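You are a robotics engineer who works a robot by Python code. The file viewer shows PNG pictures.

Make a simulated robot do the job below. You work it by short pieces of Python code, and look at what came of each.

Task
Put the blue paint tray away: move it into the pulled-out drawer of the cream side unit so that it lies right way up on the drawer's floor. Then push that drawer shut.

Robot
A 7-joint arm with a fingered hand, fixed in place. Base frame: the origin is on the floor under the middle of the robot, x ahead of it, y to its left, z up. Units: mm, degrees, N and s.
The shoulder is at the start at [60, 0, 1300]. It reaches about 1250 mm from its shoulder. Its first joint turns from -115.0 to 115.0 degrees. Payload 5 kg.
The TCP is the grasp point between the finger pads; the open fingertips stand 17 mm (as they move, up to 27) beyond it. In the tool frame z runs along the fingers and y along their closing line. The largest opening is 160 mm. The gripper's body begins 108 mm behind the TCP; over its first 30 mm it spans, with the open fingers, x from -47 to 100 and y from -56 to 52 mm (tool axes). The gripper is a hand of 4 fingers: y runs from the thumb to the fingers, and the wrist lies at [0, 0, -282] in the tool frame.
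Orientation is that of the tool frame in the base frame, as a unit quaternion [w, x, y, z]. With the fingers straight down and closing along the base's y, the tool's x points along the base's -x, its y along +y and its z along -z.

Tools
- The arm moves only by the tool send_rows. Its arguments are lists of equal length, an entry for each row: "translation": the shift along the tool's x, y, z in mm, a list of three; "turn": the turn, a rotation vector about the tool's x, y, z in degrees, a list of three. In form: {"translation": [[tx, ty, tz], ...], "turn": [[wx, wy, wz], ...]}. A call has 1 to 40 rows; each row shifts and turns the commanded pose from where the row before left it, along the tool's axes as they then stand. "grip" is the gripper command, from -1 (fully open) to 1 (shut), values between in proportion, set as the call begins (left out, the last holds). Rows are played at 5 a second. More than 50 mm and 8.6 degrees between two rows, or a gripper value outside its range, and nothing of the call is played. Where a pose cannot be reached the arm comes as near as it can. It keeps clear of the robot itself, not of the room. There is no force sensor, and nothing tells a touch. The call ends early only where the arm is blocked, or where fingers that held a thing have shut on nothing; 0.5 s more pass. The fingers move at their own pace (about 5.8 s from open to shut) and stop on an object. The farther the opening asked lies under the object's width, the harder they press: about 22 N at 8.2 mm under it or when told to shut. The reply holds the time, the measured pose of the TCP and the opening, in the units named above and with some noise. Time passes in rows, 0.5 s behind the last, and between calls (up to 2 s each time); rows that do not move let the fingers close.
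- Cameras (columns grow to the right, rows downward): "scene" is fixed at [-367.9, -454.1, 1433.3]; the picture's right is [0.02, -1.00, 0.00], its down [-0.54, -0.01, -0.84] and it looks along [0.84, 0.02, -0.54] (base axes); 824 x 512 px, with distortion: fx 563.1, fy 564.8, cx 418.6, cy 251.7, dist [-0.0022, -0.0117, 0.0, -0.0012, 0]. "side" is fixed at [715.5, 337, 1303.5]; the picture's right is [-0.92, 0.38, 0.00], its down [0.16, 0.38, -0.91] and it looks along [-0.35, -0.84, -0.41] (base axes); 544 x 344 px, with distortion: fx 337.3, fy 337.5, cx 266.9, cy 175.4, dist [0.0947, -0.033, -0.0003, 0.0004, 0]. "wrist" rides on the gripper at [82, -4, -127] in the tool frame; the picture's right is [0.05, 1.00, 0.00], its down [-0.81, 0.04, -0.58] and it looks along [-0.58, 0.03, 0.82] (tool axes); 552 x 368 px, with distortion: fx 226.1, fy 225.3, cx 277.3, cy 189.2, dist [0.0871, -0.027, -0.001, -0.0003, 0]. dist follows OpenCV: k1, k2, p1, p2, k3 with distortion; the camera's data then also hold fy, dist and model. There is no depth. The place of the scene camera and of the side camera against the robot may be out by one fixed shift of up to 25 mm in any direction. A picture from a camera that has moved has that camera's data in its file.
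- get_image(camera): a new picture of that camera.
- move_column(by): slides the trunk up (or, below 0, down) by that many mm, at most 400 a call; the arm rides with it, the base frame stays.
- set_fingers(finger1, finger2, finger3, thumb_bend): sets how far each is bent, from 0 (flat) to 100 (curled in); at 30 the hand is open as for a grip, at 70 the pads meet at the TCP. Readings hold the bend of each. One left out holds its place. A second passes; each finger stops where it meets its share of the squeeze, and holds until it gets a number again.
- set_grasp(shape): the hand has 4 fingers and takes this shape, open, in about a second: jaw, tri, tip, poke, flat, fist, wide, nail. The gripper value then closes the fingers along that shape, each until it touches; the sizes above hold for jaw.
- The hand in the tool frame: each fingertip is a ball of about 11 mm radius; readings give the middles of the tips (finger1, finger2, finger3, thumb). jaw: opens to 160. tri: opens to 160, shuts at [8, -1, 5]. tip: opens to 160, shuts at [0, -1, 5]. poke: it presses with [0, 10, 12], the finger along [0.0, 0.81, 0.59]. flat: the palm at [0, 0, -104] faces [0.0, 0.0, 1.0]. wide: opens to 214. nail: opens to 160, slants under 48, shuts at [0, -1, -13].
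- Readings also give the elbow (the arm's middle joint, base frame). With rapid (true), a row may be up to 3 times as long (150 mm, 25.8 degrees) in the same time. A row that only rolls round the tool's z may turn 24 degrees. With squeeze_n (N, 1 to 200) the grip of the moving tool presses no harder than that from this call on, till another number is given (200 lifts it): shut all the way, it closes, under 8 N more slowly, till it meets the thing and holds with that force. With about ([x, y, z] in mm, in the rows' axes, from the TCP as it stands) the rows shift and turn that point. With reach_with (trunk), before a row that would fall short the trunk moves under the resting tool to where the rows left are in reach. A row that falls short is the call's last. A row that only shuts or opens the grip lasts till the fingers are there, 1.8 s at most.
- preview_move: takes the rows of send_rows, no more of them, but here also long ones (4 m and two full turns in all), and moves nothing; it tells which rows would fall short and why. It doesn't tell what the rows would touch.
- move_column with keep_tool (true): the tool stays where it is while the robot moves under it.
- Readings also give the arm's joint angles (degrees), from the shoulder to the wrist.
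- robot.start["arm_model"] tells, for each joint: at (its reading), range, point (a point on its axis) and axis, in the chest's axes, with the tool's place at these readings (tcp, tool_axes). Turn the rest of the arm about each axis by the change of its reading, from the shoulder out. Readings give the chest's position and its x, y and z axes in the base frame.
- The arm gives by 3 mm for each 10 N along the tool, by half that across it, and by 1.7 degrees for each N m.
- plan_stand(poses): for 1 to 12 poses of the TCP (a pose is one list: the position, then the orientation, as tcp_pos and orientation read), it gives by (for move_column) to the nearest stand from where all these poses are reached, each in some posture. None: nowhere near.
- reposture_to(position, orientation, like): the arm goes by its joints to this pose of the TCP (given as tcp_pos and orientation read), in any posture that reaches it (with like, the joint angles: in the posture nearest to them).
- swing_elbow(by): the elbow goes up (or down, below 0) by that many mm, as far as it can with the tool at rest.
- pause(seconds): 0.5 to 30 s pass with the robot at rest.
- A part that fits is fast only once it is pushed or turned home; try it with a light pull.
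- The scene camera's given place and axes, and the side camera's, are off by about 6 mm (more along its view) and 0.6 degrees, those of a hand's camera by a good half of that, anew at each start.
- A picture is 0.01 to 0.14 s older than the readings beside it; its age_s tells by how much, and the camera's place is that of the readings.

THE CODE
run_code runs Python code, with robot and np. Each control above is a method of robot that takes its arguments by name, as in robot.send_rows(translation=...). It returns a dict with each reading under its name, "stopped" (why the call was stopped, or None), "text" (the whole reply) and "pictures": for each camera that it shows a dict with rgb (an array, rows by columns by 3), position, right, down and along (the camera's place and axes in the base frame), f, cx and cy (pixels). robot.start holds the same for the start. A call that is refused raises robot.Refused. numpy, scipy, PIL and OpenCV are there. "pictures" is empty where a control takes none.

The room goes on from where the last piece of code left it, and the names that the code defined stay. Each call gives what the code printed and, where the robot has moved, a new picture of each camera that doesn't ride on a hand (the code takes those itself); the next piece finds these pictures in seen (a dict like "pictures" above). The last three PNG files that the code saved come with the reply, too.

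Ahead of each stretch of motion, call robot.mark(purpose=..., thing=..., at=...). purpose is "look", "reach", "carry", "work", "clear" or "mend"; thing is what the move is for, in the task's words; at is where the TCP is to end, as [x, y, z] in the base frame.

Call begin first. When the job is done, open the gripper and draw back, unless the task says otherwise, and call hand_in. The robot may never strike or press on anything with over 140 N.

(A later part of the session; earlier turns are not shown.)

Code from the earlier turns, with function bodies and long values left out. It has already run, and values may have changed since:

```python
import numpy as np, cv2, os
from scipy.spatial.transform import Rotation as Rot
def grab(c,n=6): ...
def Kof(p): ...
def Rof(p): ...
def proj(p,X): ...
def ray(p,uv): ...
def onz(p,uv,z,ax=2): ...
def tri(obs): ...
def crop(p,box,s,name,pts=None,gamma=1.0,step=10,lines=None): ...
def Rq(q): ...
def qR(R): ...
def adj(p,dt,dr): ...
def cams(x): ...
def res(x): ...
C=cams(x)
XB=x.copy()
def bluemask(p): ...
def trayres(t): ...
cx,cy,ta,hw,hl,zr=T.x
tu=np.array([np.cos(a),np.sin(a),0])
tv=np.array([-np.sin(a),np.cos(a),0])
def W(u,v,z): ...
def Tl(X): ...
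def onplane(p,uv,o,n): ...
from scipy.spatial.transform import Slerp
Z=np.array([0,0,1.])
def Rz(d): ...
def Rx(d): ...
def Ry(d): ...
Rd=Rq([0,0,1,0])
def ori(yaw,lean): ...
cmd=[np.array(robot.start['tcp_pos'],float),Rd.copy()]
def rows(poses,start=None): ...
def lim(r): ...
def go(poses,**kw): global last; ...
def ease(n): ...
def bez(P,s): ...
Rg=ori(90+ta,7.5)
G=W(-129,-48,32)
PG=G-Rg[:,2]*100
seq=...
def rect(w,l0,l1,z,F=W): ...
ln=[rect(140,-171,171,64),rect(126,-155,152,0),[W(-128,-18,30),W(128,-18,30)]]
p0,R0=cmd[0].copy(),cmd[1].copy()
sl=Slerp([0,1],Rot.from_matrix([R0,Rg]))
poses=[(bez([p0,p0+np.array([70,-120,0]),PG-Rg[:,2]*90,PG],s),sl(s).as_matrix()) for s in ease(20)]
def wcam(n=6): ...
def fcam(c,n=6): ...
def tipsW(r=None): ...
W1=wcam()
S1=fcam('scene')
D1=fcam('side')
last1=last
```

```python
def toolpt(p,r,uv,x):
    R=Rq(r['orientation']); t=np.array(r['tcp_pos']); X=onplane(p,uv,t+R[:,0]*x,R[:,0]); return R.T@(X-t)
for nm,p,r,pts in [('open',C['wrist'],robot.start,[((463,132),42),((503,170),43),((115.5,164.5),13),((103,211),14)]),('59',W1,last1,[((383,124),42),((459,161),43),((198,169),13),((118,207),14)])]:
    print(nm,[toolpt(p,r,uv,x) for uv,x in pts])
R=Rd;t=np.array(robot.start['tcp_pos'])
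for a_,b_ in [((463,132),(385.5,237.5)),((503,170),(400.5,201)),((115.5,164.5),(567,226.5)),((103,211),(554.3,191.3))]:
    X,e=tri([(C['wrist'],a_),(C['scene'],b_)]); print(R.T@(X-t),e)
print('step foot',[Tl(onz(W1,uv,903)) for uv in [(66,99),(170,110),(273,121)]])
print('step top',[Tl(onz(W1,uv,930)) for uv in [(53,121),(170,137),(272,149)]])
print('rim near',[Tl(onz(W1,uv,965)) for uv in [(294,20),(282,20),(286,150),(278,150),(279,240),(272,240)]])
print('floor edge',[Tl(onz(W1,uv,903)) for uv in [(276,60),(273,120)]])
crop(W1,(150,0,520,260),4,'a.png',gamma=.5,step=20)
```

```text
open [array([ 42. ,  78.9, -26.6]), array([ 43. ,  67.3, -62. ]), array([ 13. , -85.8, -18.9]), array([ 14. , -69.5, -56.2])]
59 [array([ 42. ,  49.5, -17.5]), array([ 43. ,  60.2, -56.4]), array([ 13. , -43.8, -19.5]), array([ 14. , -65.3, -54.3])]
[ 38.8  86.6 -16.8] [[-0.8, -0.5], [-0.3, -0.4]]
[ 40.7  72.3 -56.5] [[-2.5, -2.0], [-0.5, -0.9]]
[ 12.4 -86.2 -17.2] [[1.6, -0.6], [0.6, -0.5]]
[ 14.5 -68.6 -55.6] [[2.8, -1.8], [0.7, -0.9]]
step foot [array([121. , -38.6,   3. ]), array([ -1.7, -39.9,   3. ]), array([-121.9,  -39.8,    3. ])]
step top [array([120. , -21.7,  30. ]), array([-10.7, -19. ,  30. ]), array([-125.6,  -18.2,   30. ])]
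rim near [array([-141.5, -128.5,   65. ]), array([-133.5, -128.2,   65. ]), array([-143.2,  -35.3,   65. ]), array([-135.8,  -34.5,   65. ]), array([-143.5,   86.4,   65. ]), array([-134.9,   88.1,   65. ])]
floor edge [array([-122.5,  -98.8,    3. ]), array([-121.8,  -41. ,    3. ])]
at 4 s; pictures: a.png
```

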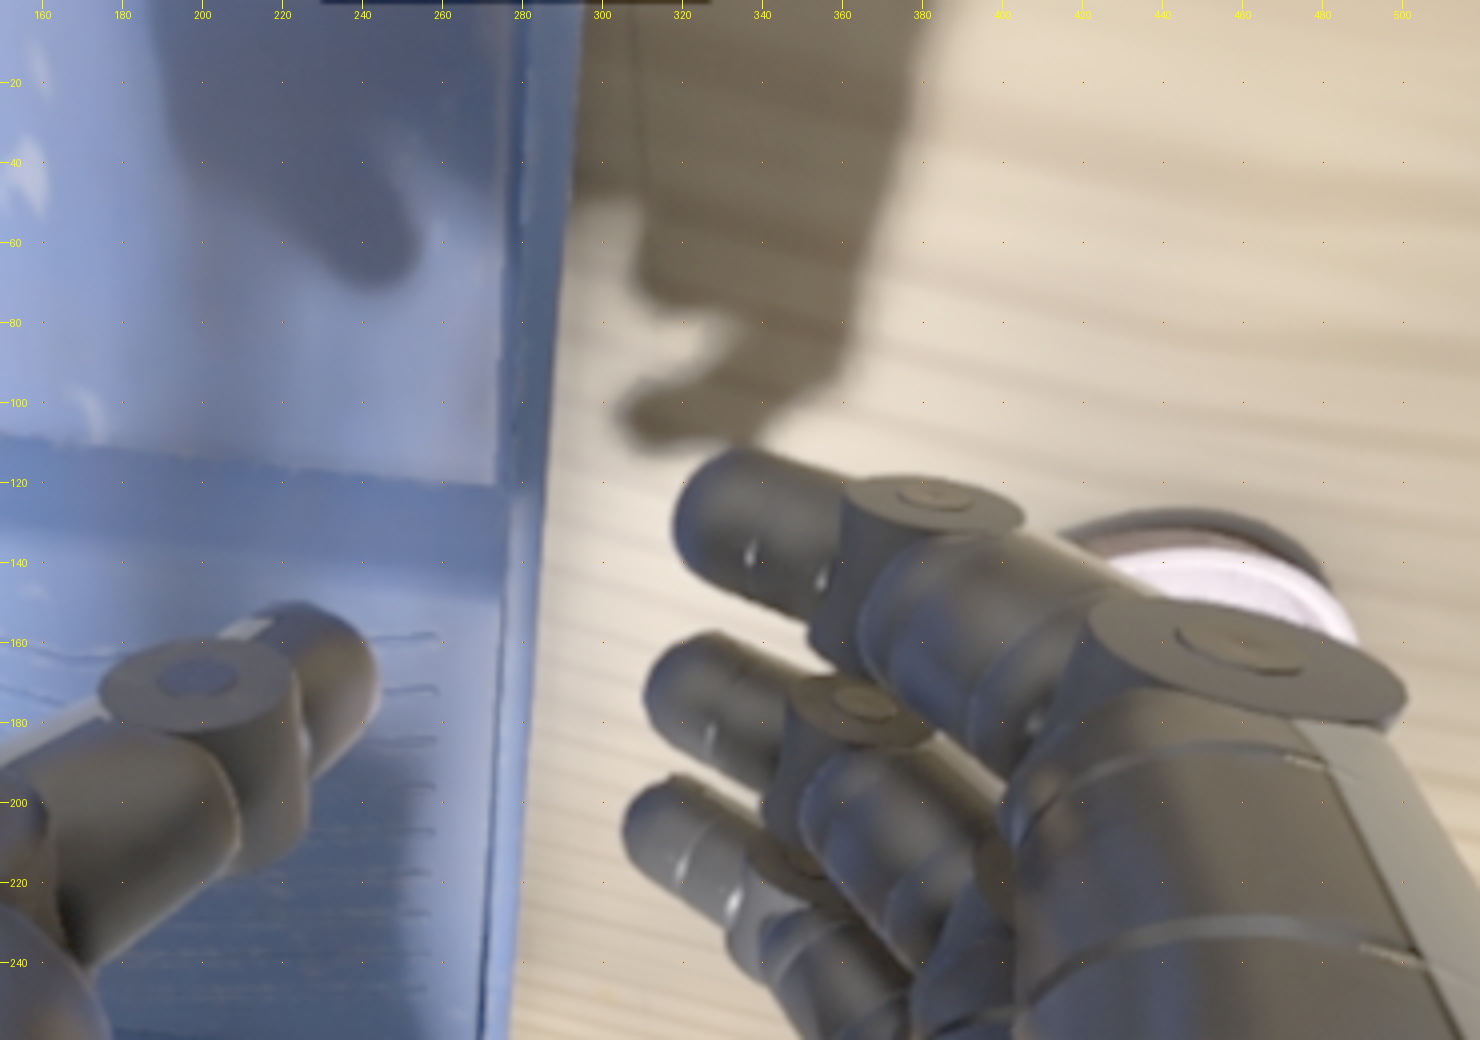

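```python
PC=np.array([0,-1,5.])
lean_g=33
Rg=ori(90+ta,lean_g); Gc=W(-130.5,-27,36); G=Gc-Rg@PC
c0=cmd[0]+cmd[1]@PC
poses=[]
for s in ease(11):
    s2=min(1,s/0.85); R=ori(90+ta,7.5+(lean_g-7.5)*(1-(1-s2)**1.5))
    c=bez([c0,W(-143,-32,95),W(-139,-27,65),Gc],s); poses.append((c-R@PC,R))
    print(Tl(c),Tl(poses[-1][0]+R@np.array([0,28,6])),Tl(poses[-1][0]+R@np.array([0,-30,4])))
print(lim(rows(poses)))
seq=poses+[(G+Z*60,Rg),(np.array([476,-270,1010.]),ori(0,25)),(np.array([476,-373,660.]),ori(0,35)),(np.array([476,-330,780.]),ori(0,35)),(np.array([500,-160,720.]),ori(0,45)),(np.array([500,-595,700.]),ori(0,45))]
pv=robot.preview_move(**rows(seq))['text']; print(pv)
if pv.startswith('every row'):
    robot.mark(purpose='reach',thing='blue paint tray',at=G.tolist())
    go(poses,grip=0.58)
    W2=wcam(); S2=fcam('scene'); D2=fcam('side')
    print([Tl(t) for t in tipsW()])
    crop(W2,(0,0,552,368),3,'a.png',gamma=.6,step=20)
    crop(S2,(560,130,824,360),5,'b.png',gamma=.6,pts=proj(S2,tipsW()))
    crop(D2,(200,50,320,170),8,'c.png',gamma=.6,pts=proj(D2,tipsW()))
```

```text
[-140.6  -46.9  124.1] [-169.1  -46.9  118.8] [-112.   -46.9  129.4]
[-140.9  -44.1  118.2] [-169.2  -44.1  111.5] [-112.7  -44.1  124.8]
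[-141.2  -40.3  109.3] [-168.9  -40.3  100.7] [-113.5  -40.3  117.9]
[-141.   -36.4   98.4] [-168.   -36.4   87.7] [-114.1  -36.4  109.2]
[-140.2  -32.9   86.4] [-166.3  -32.9   73.6] [-114.2  -32.9   99.2]
[-138.8  -30.3   74.2] [-163.9  -30.3   59.6] [-113.7  -30.3   88.7]
[-136.9  -28.5   62.4] [-161.2  -28.5   46.6] [-112.6  -28.5   78.3]
[-134.7  -27.5   52. ] [-158.5  -27.5   35.4] [-110.9  -27.5   68.5]
[-132.6  -27.1   43.6] [-156.4  -27.1   27. ] [-108.8  -27.1   60.2]
[-131.1  -27.    38. ] [-154.9  -27.    21.4] [-107.3  -27.    54.7]
[-130.5  -27.    36. ] [-154.3  -27.    19.4] [-106.7  -27.    52.6]
(np.float64(12.813940822917976), np.float64(4.48918556873584))
every row is in reach
fingertips at the last pose, as now bent (base frame): [[470.0, -577.0, 672.0], [500.0, -577.0, 672.0], [530.0, -577.0, 672.0], [500.0, -623.0, 721.0]]
t: 7.1
tcp_pos: [319.8, -828.1, 938.3]
orientation: [-0.214, 0.725, -0.627, 0.186]
gripper_width: 32.5
shape: jaw
bend: [62.0, 62.0, 62.0, 61.0]
fingertips: [[30.1, 26.8, 7.3], [0.1, 26.4, 6.8], [-30.1, 26.8, 7.7], [0.6, -29.0, 3.5]]
joint angles: [77.5, 68.7, -10.3, 62.8, 50.9, 60.6, 59.6]
elbow: [157.1, -472.3, 1443.3]
joints allow a turn about the tool's z of: [120.0, -260.0]
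trunk travel left (down, up): [-655.0, 335.0]
chest position: [-1.0, -1.0, 1301.5]
chest axes: [[1.0, -0.0001, 0.0], [0.0001, 1.0, 0.0004], [0.0, -0.0004, 1.0]]
stopped None err [-1.1 -1.3 -1.3] [-0.1  0.   0.1]
[array([-153.8,  -58.3,   17.6]), array([-153.7,  -28.3,   18.2]), array([-153.6,    1.9,   17.2]), array([-109.1,  -28.7,   51.1])]
at 7 s; pictures: scene, side, a.png, b.png, c.png
```

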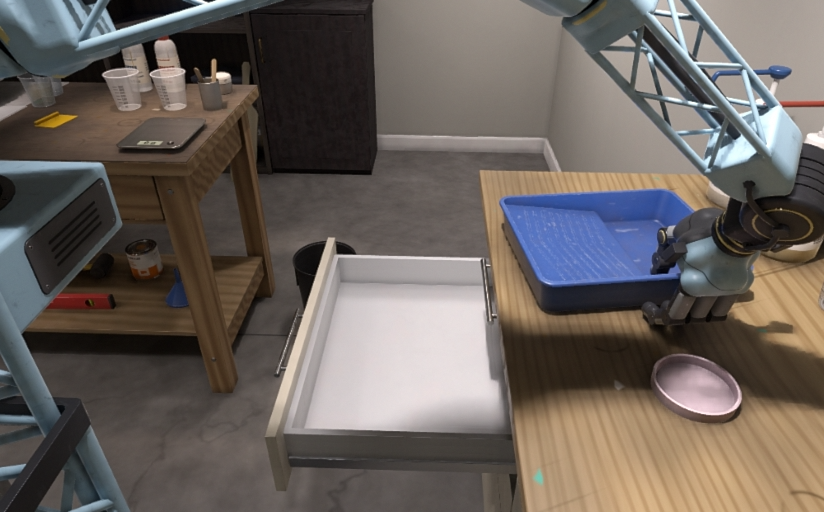

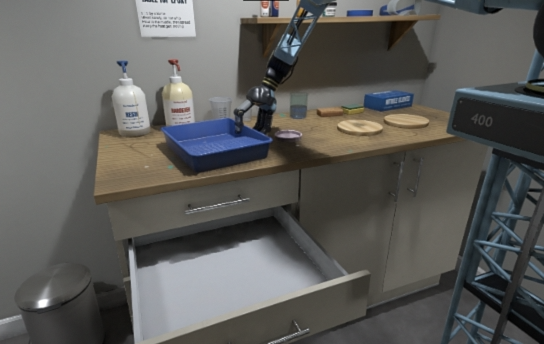

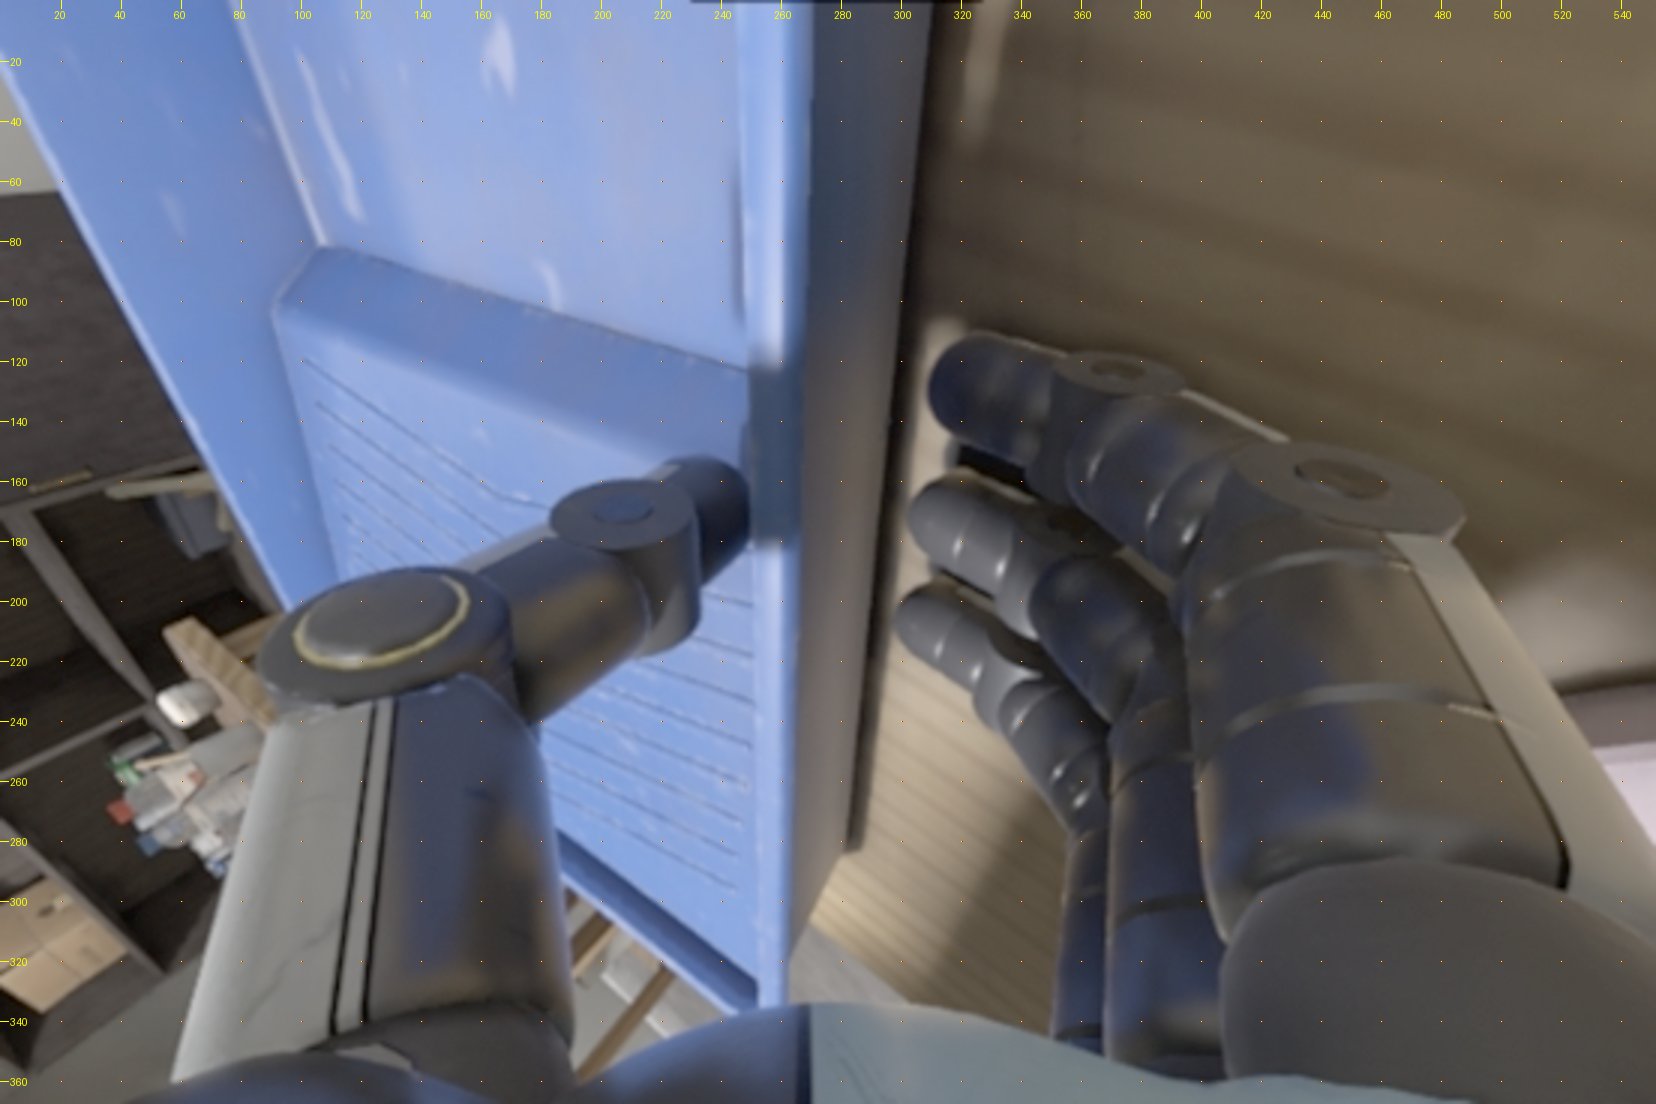

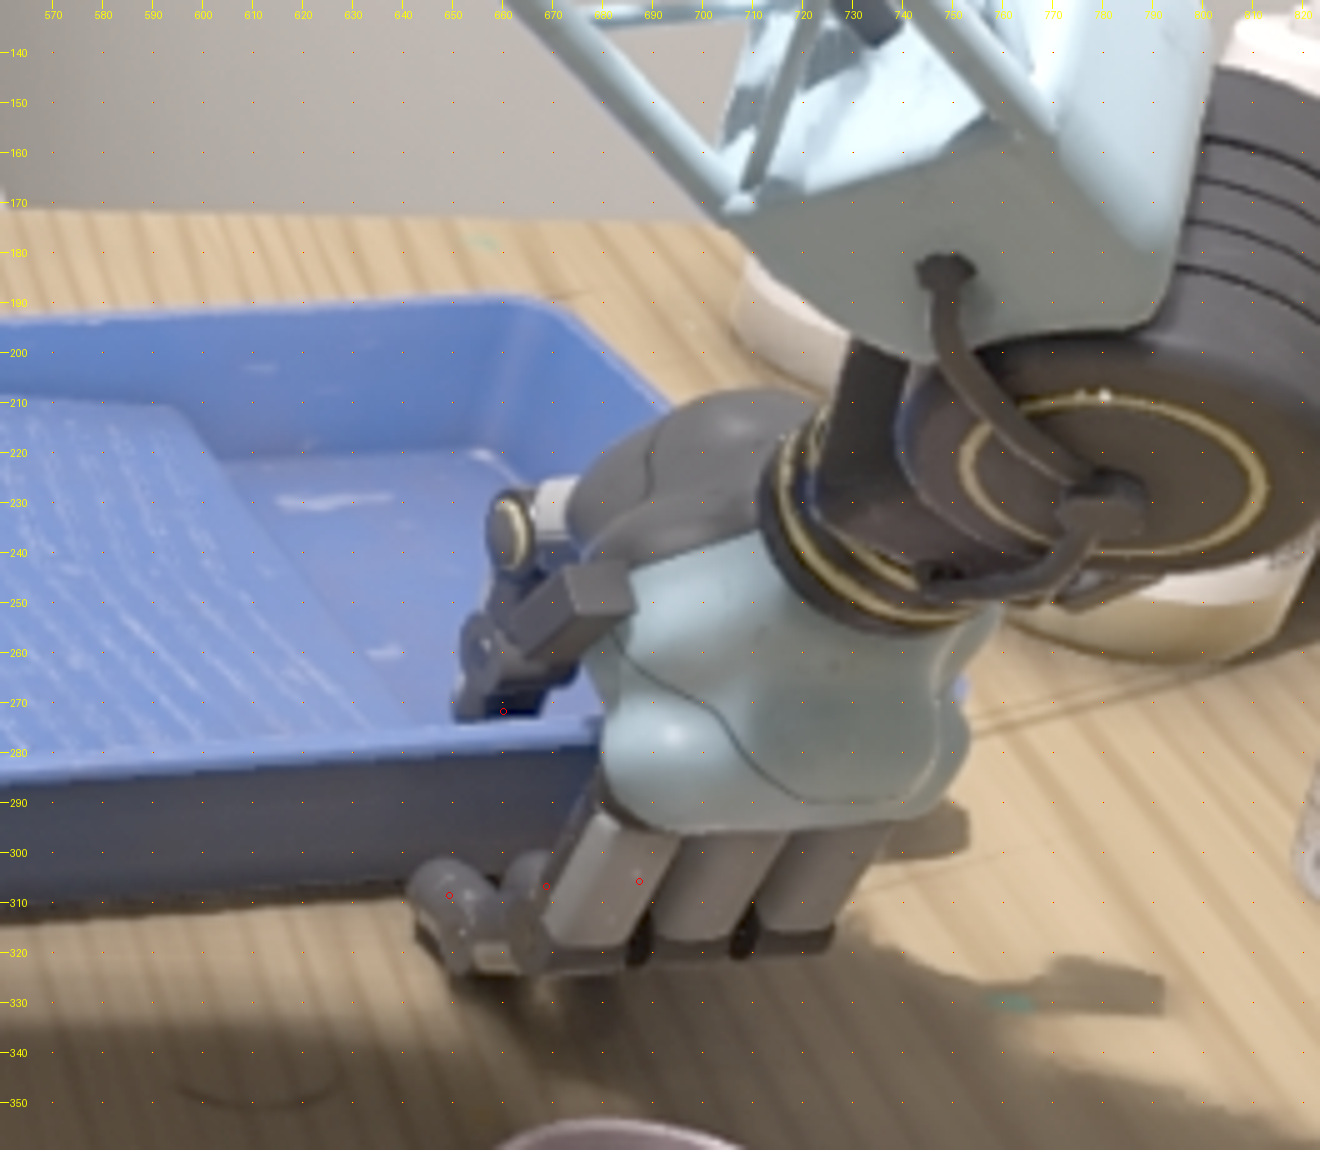

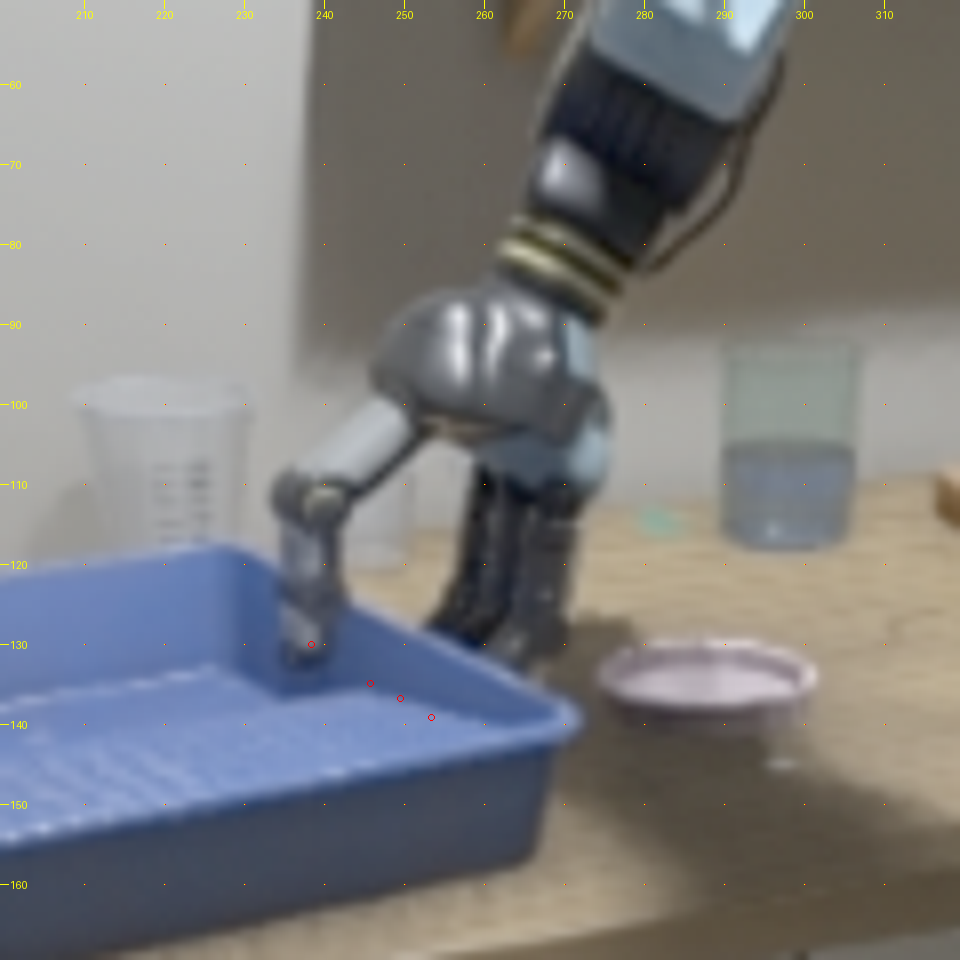

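```python
last2=last
go([(cmd[0].copy(),cmd[1].copy())],grip=1.0)
W3=wcam(); S3=fcam('scene'); D3=fcam('side'); last3=last
print([Tl(t) for t in tipsW()])
crop(W3,(0,0,552,368),3,'a.png',gamma=.6,step=20)
crop(S3,(480,130,824,360),4,'b.png',gamma=.6,pts=proj(S3,tipsW()),lines=ln)
crop(D3,(150,50,320,180),8,'c.png',gamma=.6,pts=proj(D3,tipsW()),lines=ln)
```

```text
t: 9.0
tcp_pos: [319.8, -828.1, 938.3]
orientation: [-0.212, 0.726, -0.628, 0.185]
gripper_width: 3.0
shape: jaw
bend: [70.0, 70.0, 70.0, 69.0]
fingertips: [[30.7, 10.2, 6.3], [0.4, 10.7, 5.8], [-30.5, 11.4, 5.5], [-0.2, -13.1, 3.5]]
joint angles: [77.3, 68.6, -10.5, 62.9, 50.8, 60.5, 59.8]
elbow: [161.1, -469.1, 1444.1]
joints allow a turn about the tool's z of: [120.0, -260.0]
trunk travel left (down, up): [-655.0, 335.0]
chest position: [-0.9, -1.0, 1301.5]
chest axes: [[1.0, 0.0, 0.0], [0.0, 1.0, 0.0004], [0.0, -0.0004, 1.0]]
stopped None err [-1.1 -1.3 -1.3] [-0.2  0.3  0.1]
[array([-140.4,  -58.9,   27.6]), array([-141.2,  -28.6,   27.6]), array([-142. ,    2.3,   27.4]), array([-122.4,  -27.9,   42.4])]
at 9 s; pictures: scene, side, a.png, b.png, c.png
```

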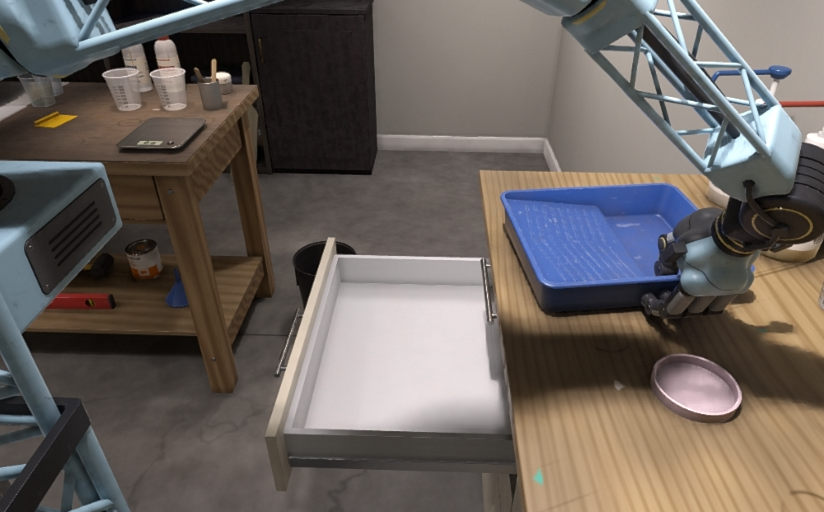

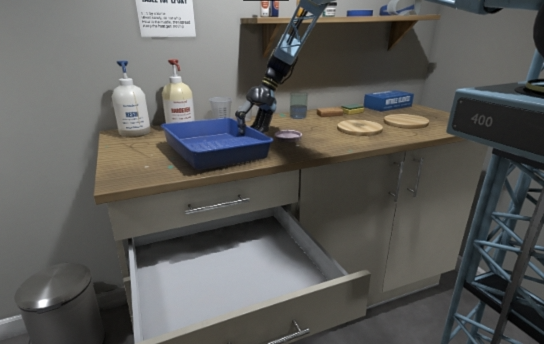

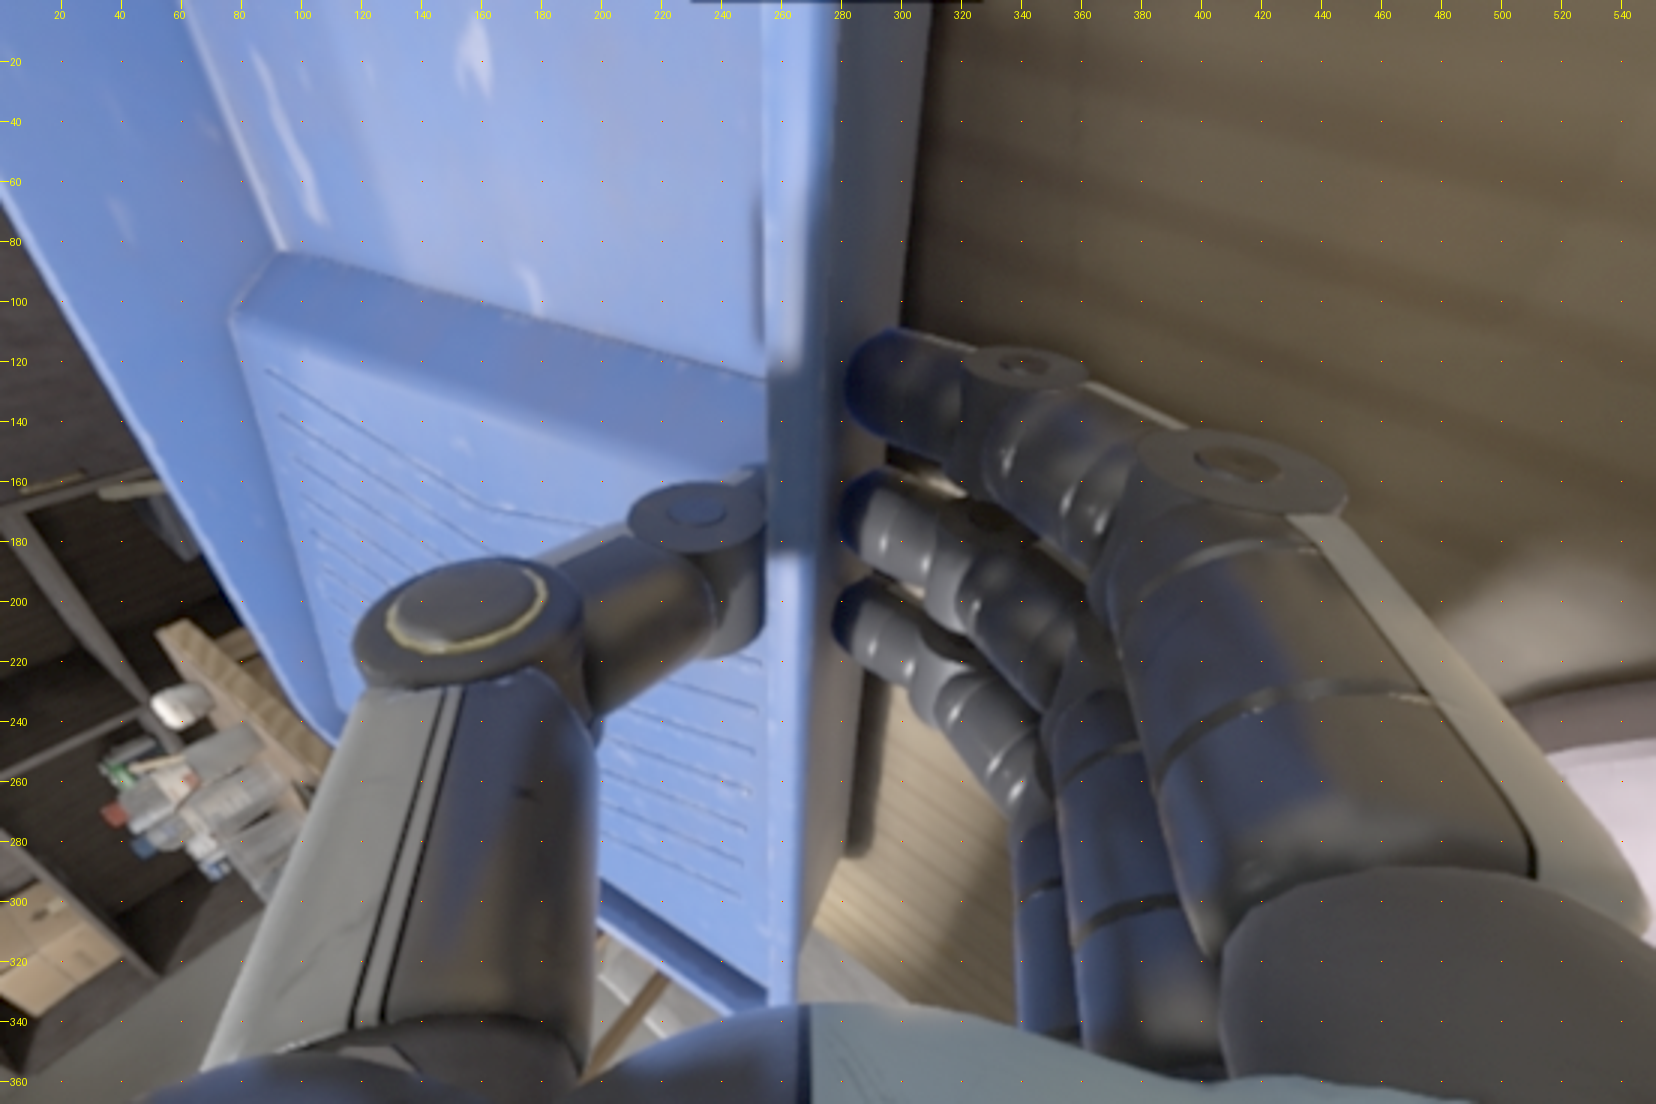

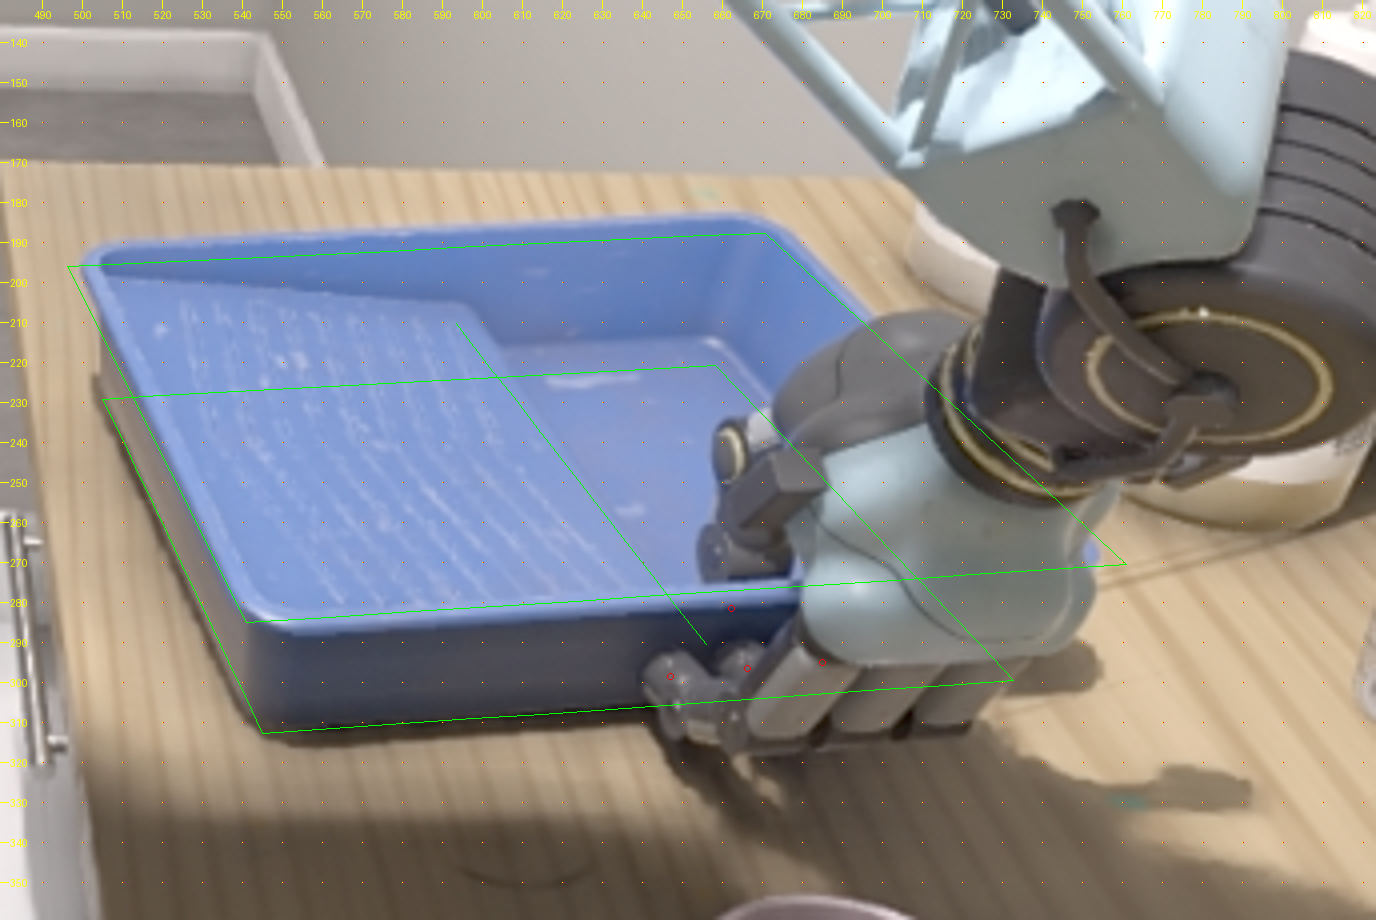

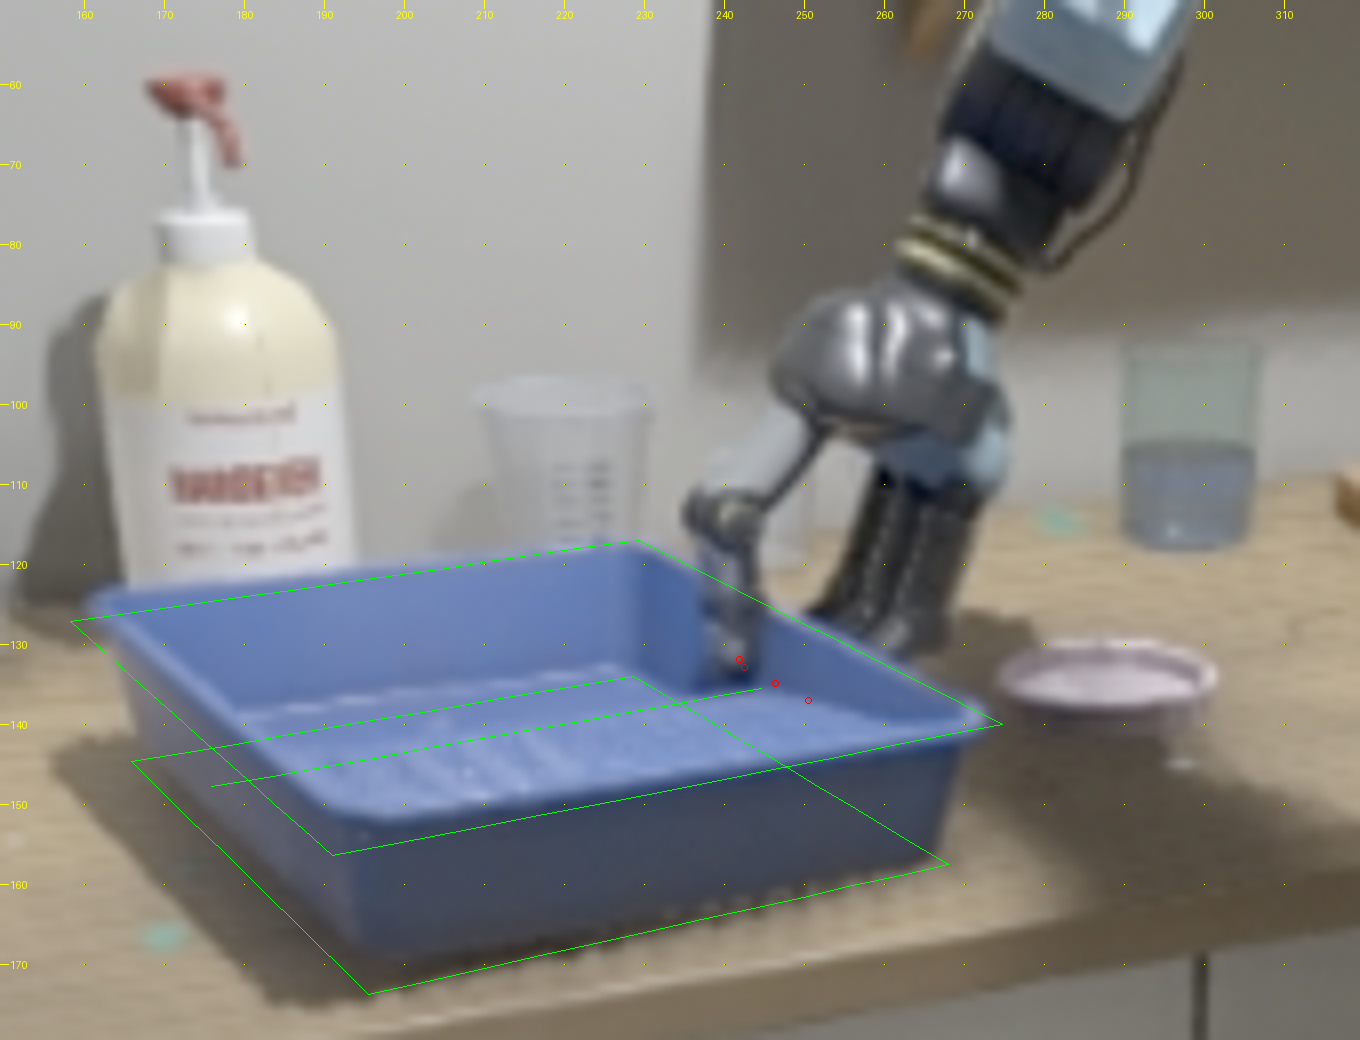

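```python
robot.mark(purpose='carry',thing='blue paint tray',at=[476,-368,660])
p0=cmd[0].copy()
poses=[(bez([p0,p0+Z*45,p0+np.array([0,15,70.])],s),Rg) for s in ease(7)]
go(poses)
W4=wcam(); S4=fcam('scene'); D4=fcam('side'); last4=last
# tray model riding with the tool
R3=Rq(last3['orientation']); t3=np.array(last3['tcp_pos'])
def held(tilt=3.,roll=0.,off=(0,0,0)):
    piv=W(-131,-28,35); M=Rot.from_rotvec(-np.radians(tilt)*tv).as_matrix()@Rot.from_rotvec(np.radians(roll)*tu).as_matrix()
    return lambda u,v,z: R3.T@(piv+M@(W(u+off[0],v+off[1],z+off[2])-piv)-t3)
def trayL(H,p,R):
    F=lambda u,v,z: np.array(p)+R@H(u,v,z)
    return [rect(141,-172,172,64,F),rect(126,-155,152,0,F),[F(-124,-19,30),F(124,-19,30)],[F(-122,-39.5,3),F(122,-39.5,3)]]
H=held(3,0,(-1,0,0)); ln4=trayL(H,last['tcp_pos'],Rq(last['orientation']))
crop(W4,(0,0,552,368),3,'a.png',gamma=.6,step=20,lines=ln4[2:])
crop(S4,(480,100,824,330),4,'b.png',gamma=.6,lines=ln4)
crop(D4,(150,50,320,180),8,'c.png',gamma=.6,lines=ln4)
```

```text
t: 10.7
tcp_pos: [320.6, -812.3, 1008.7]
orientation: [-0.213, 0.725, -0.628, 0.187]
gripper_width: 3.0
shape: jaw
bend: [70.0, 70.0, 70.0, 69.0]
fingertips: [[30.7, 10.2, 6.3], [0.4, 10.7, 5.8], [-30.0, 9.5, 6.1], [-0.2, -13.1, 3.5]]
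joint angles: [76.6, 61.4, -11.0, 68.6, 49.9, 61.9, 60.8]
elbow: [156.5, -448.1, 1503.2]
joints allow a turn about the tool's z of: [120.0, -260.0]
trunk travel left (down, up): [-655.0, 335.0]
chest position: [-0.9, -1.1, 1301.5]
chest axes: [[1.0, 0.0, 0.0], [0.0, 1.0, 0.0004], [0.0, -0.0004, 1.0]]
stopped None err [-0.3 -0.5 -0.9] [-0.2  0.  -0. ]
at 11 s; pictures: scene, side, a.png, b.png, c.png
```

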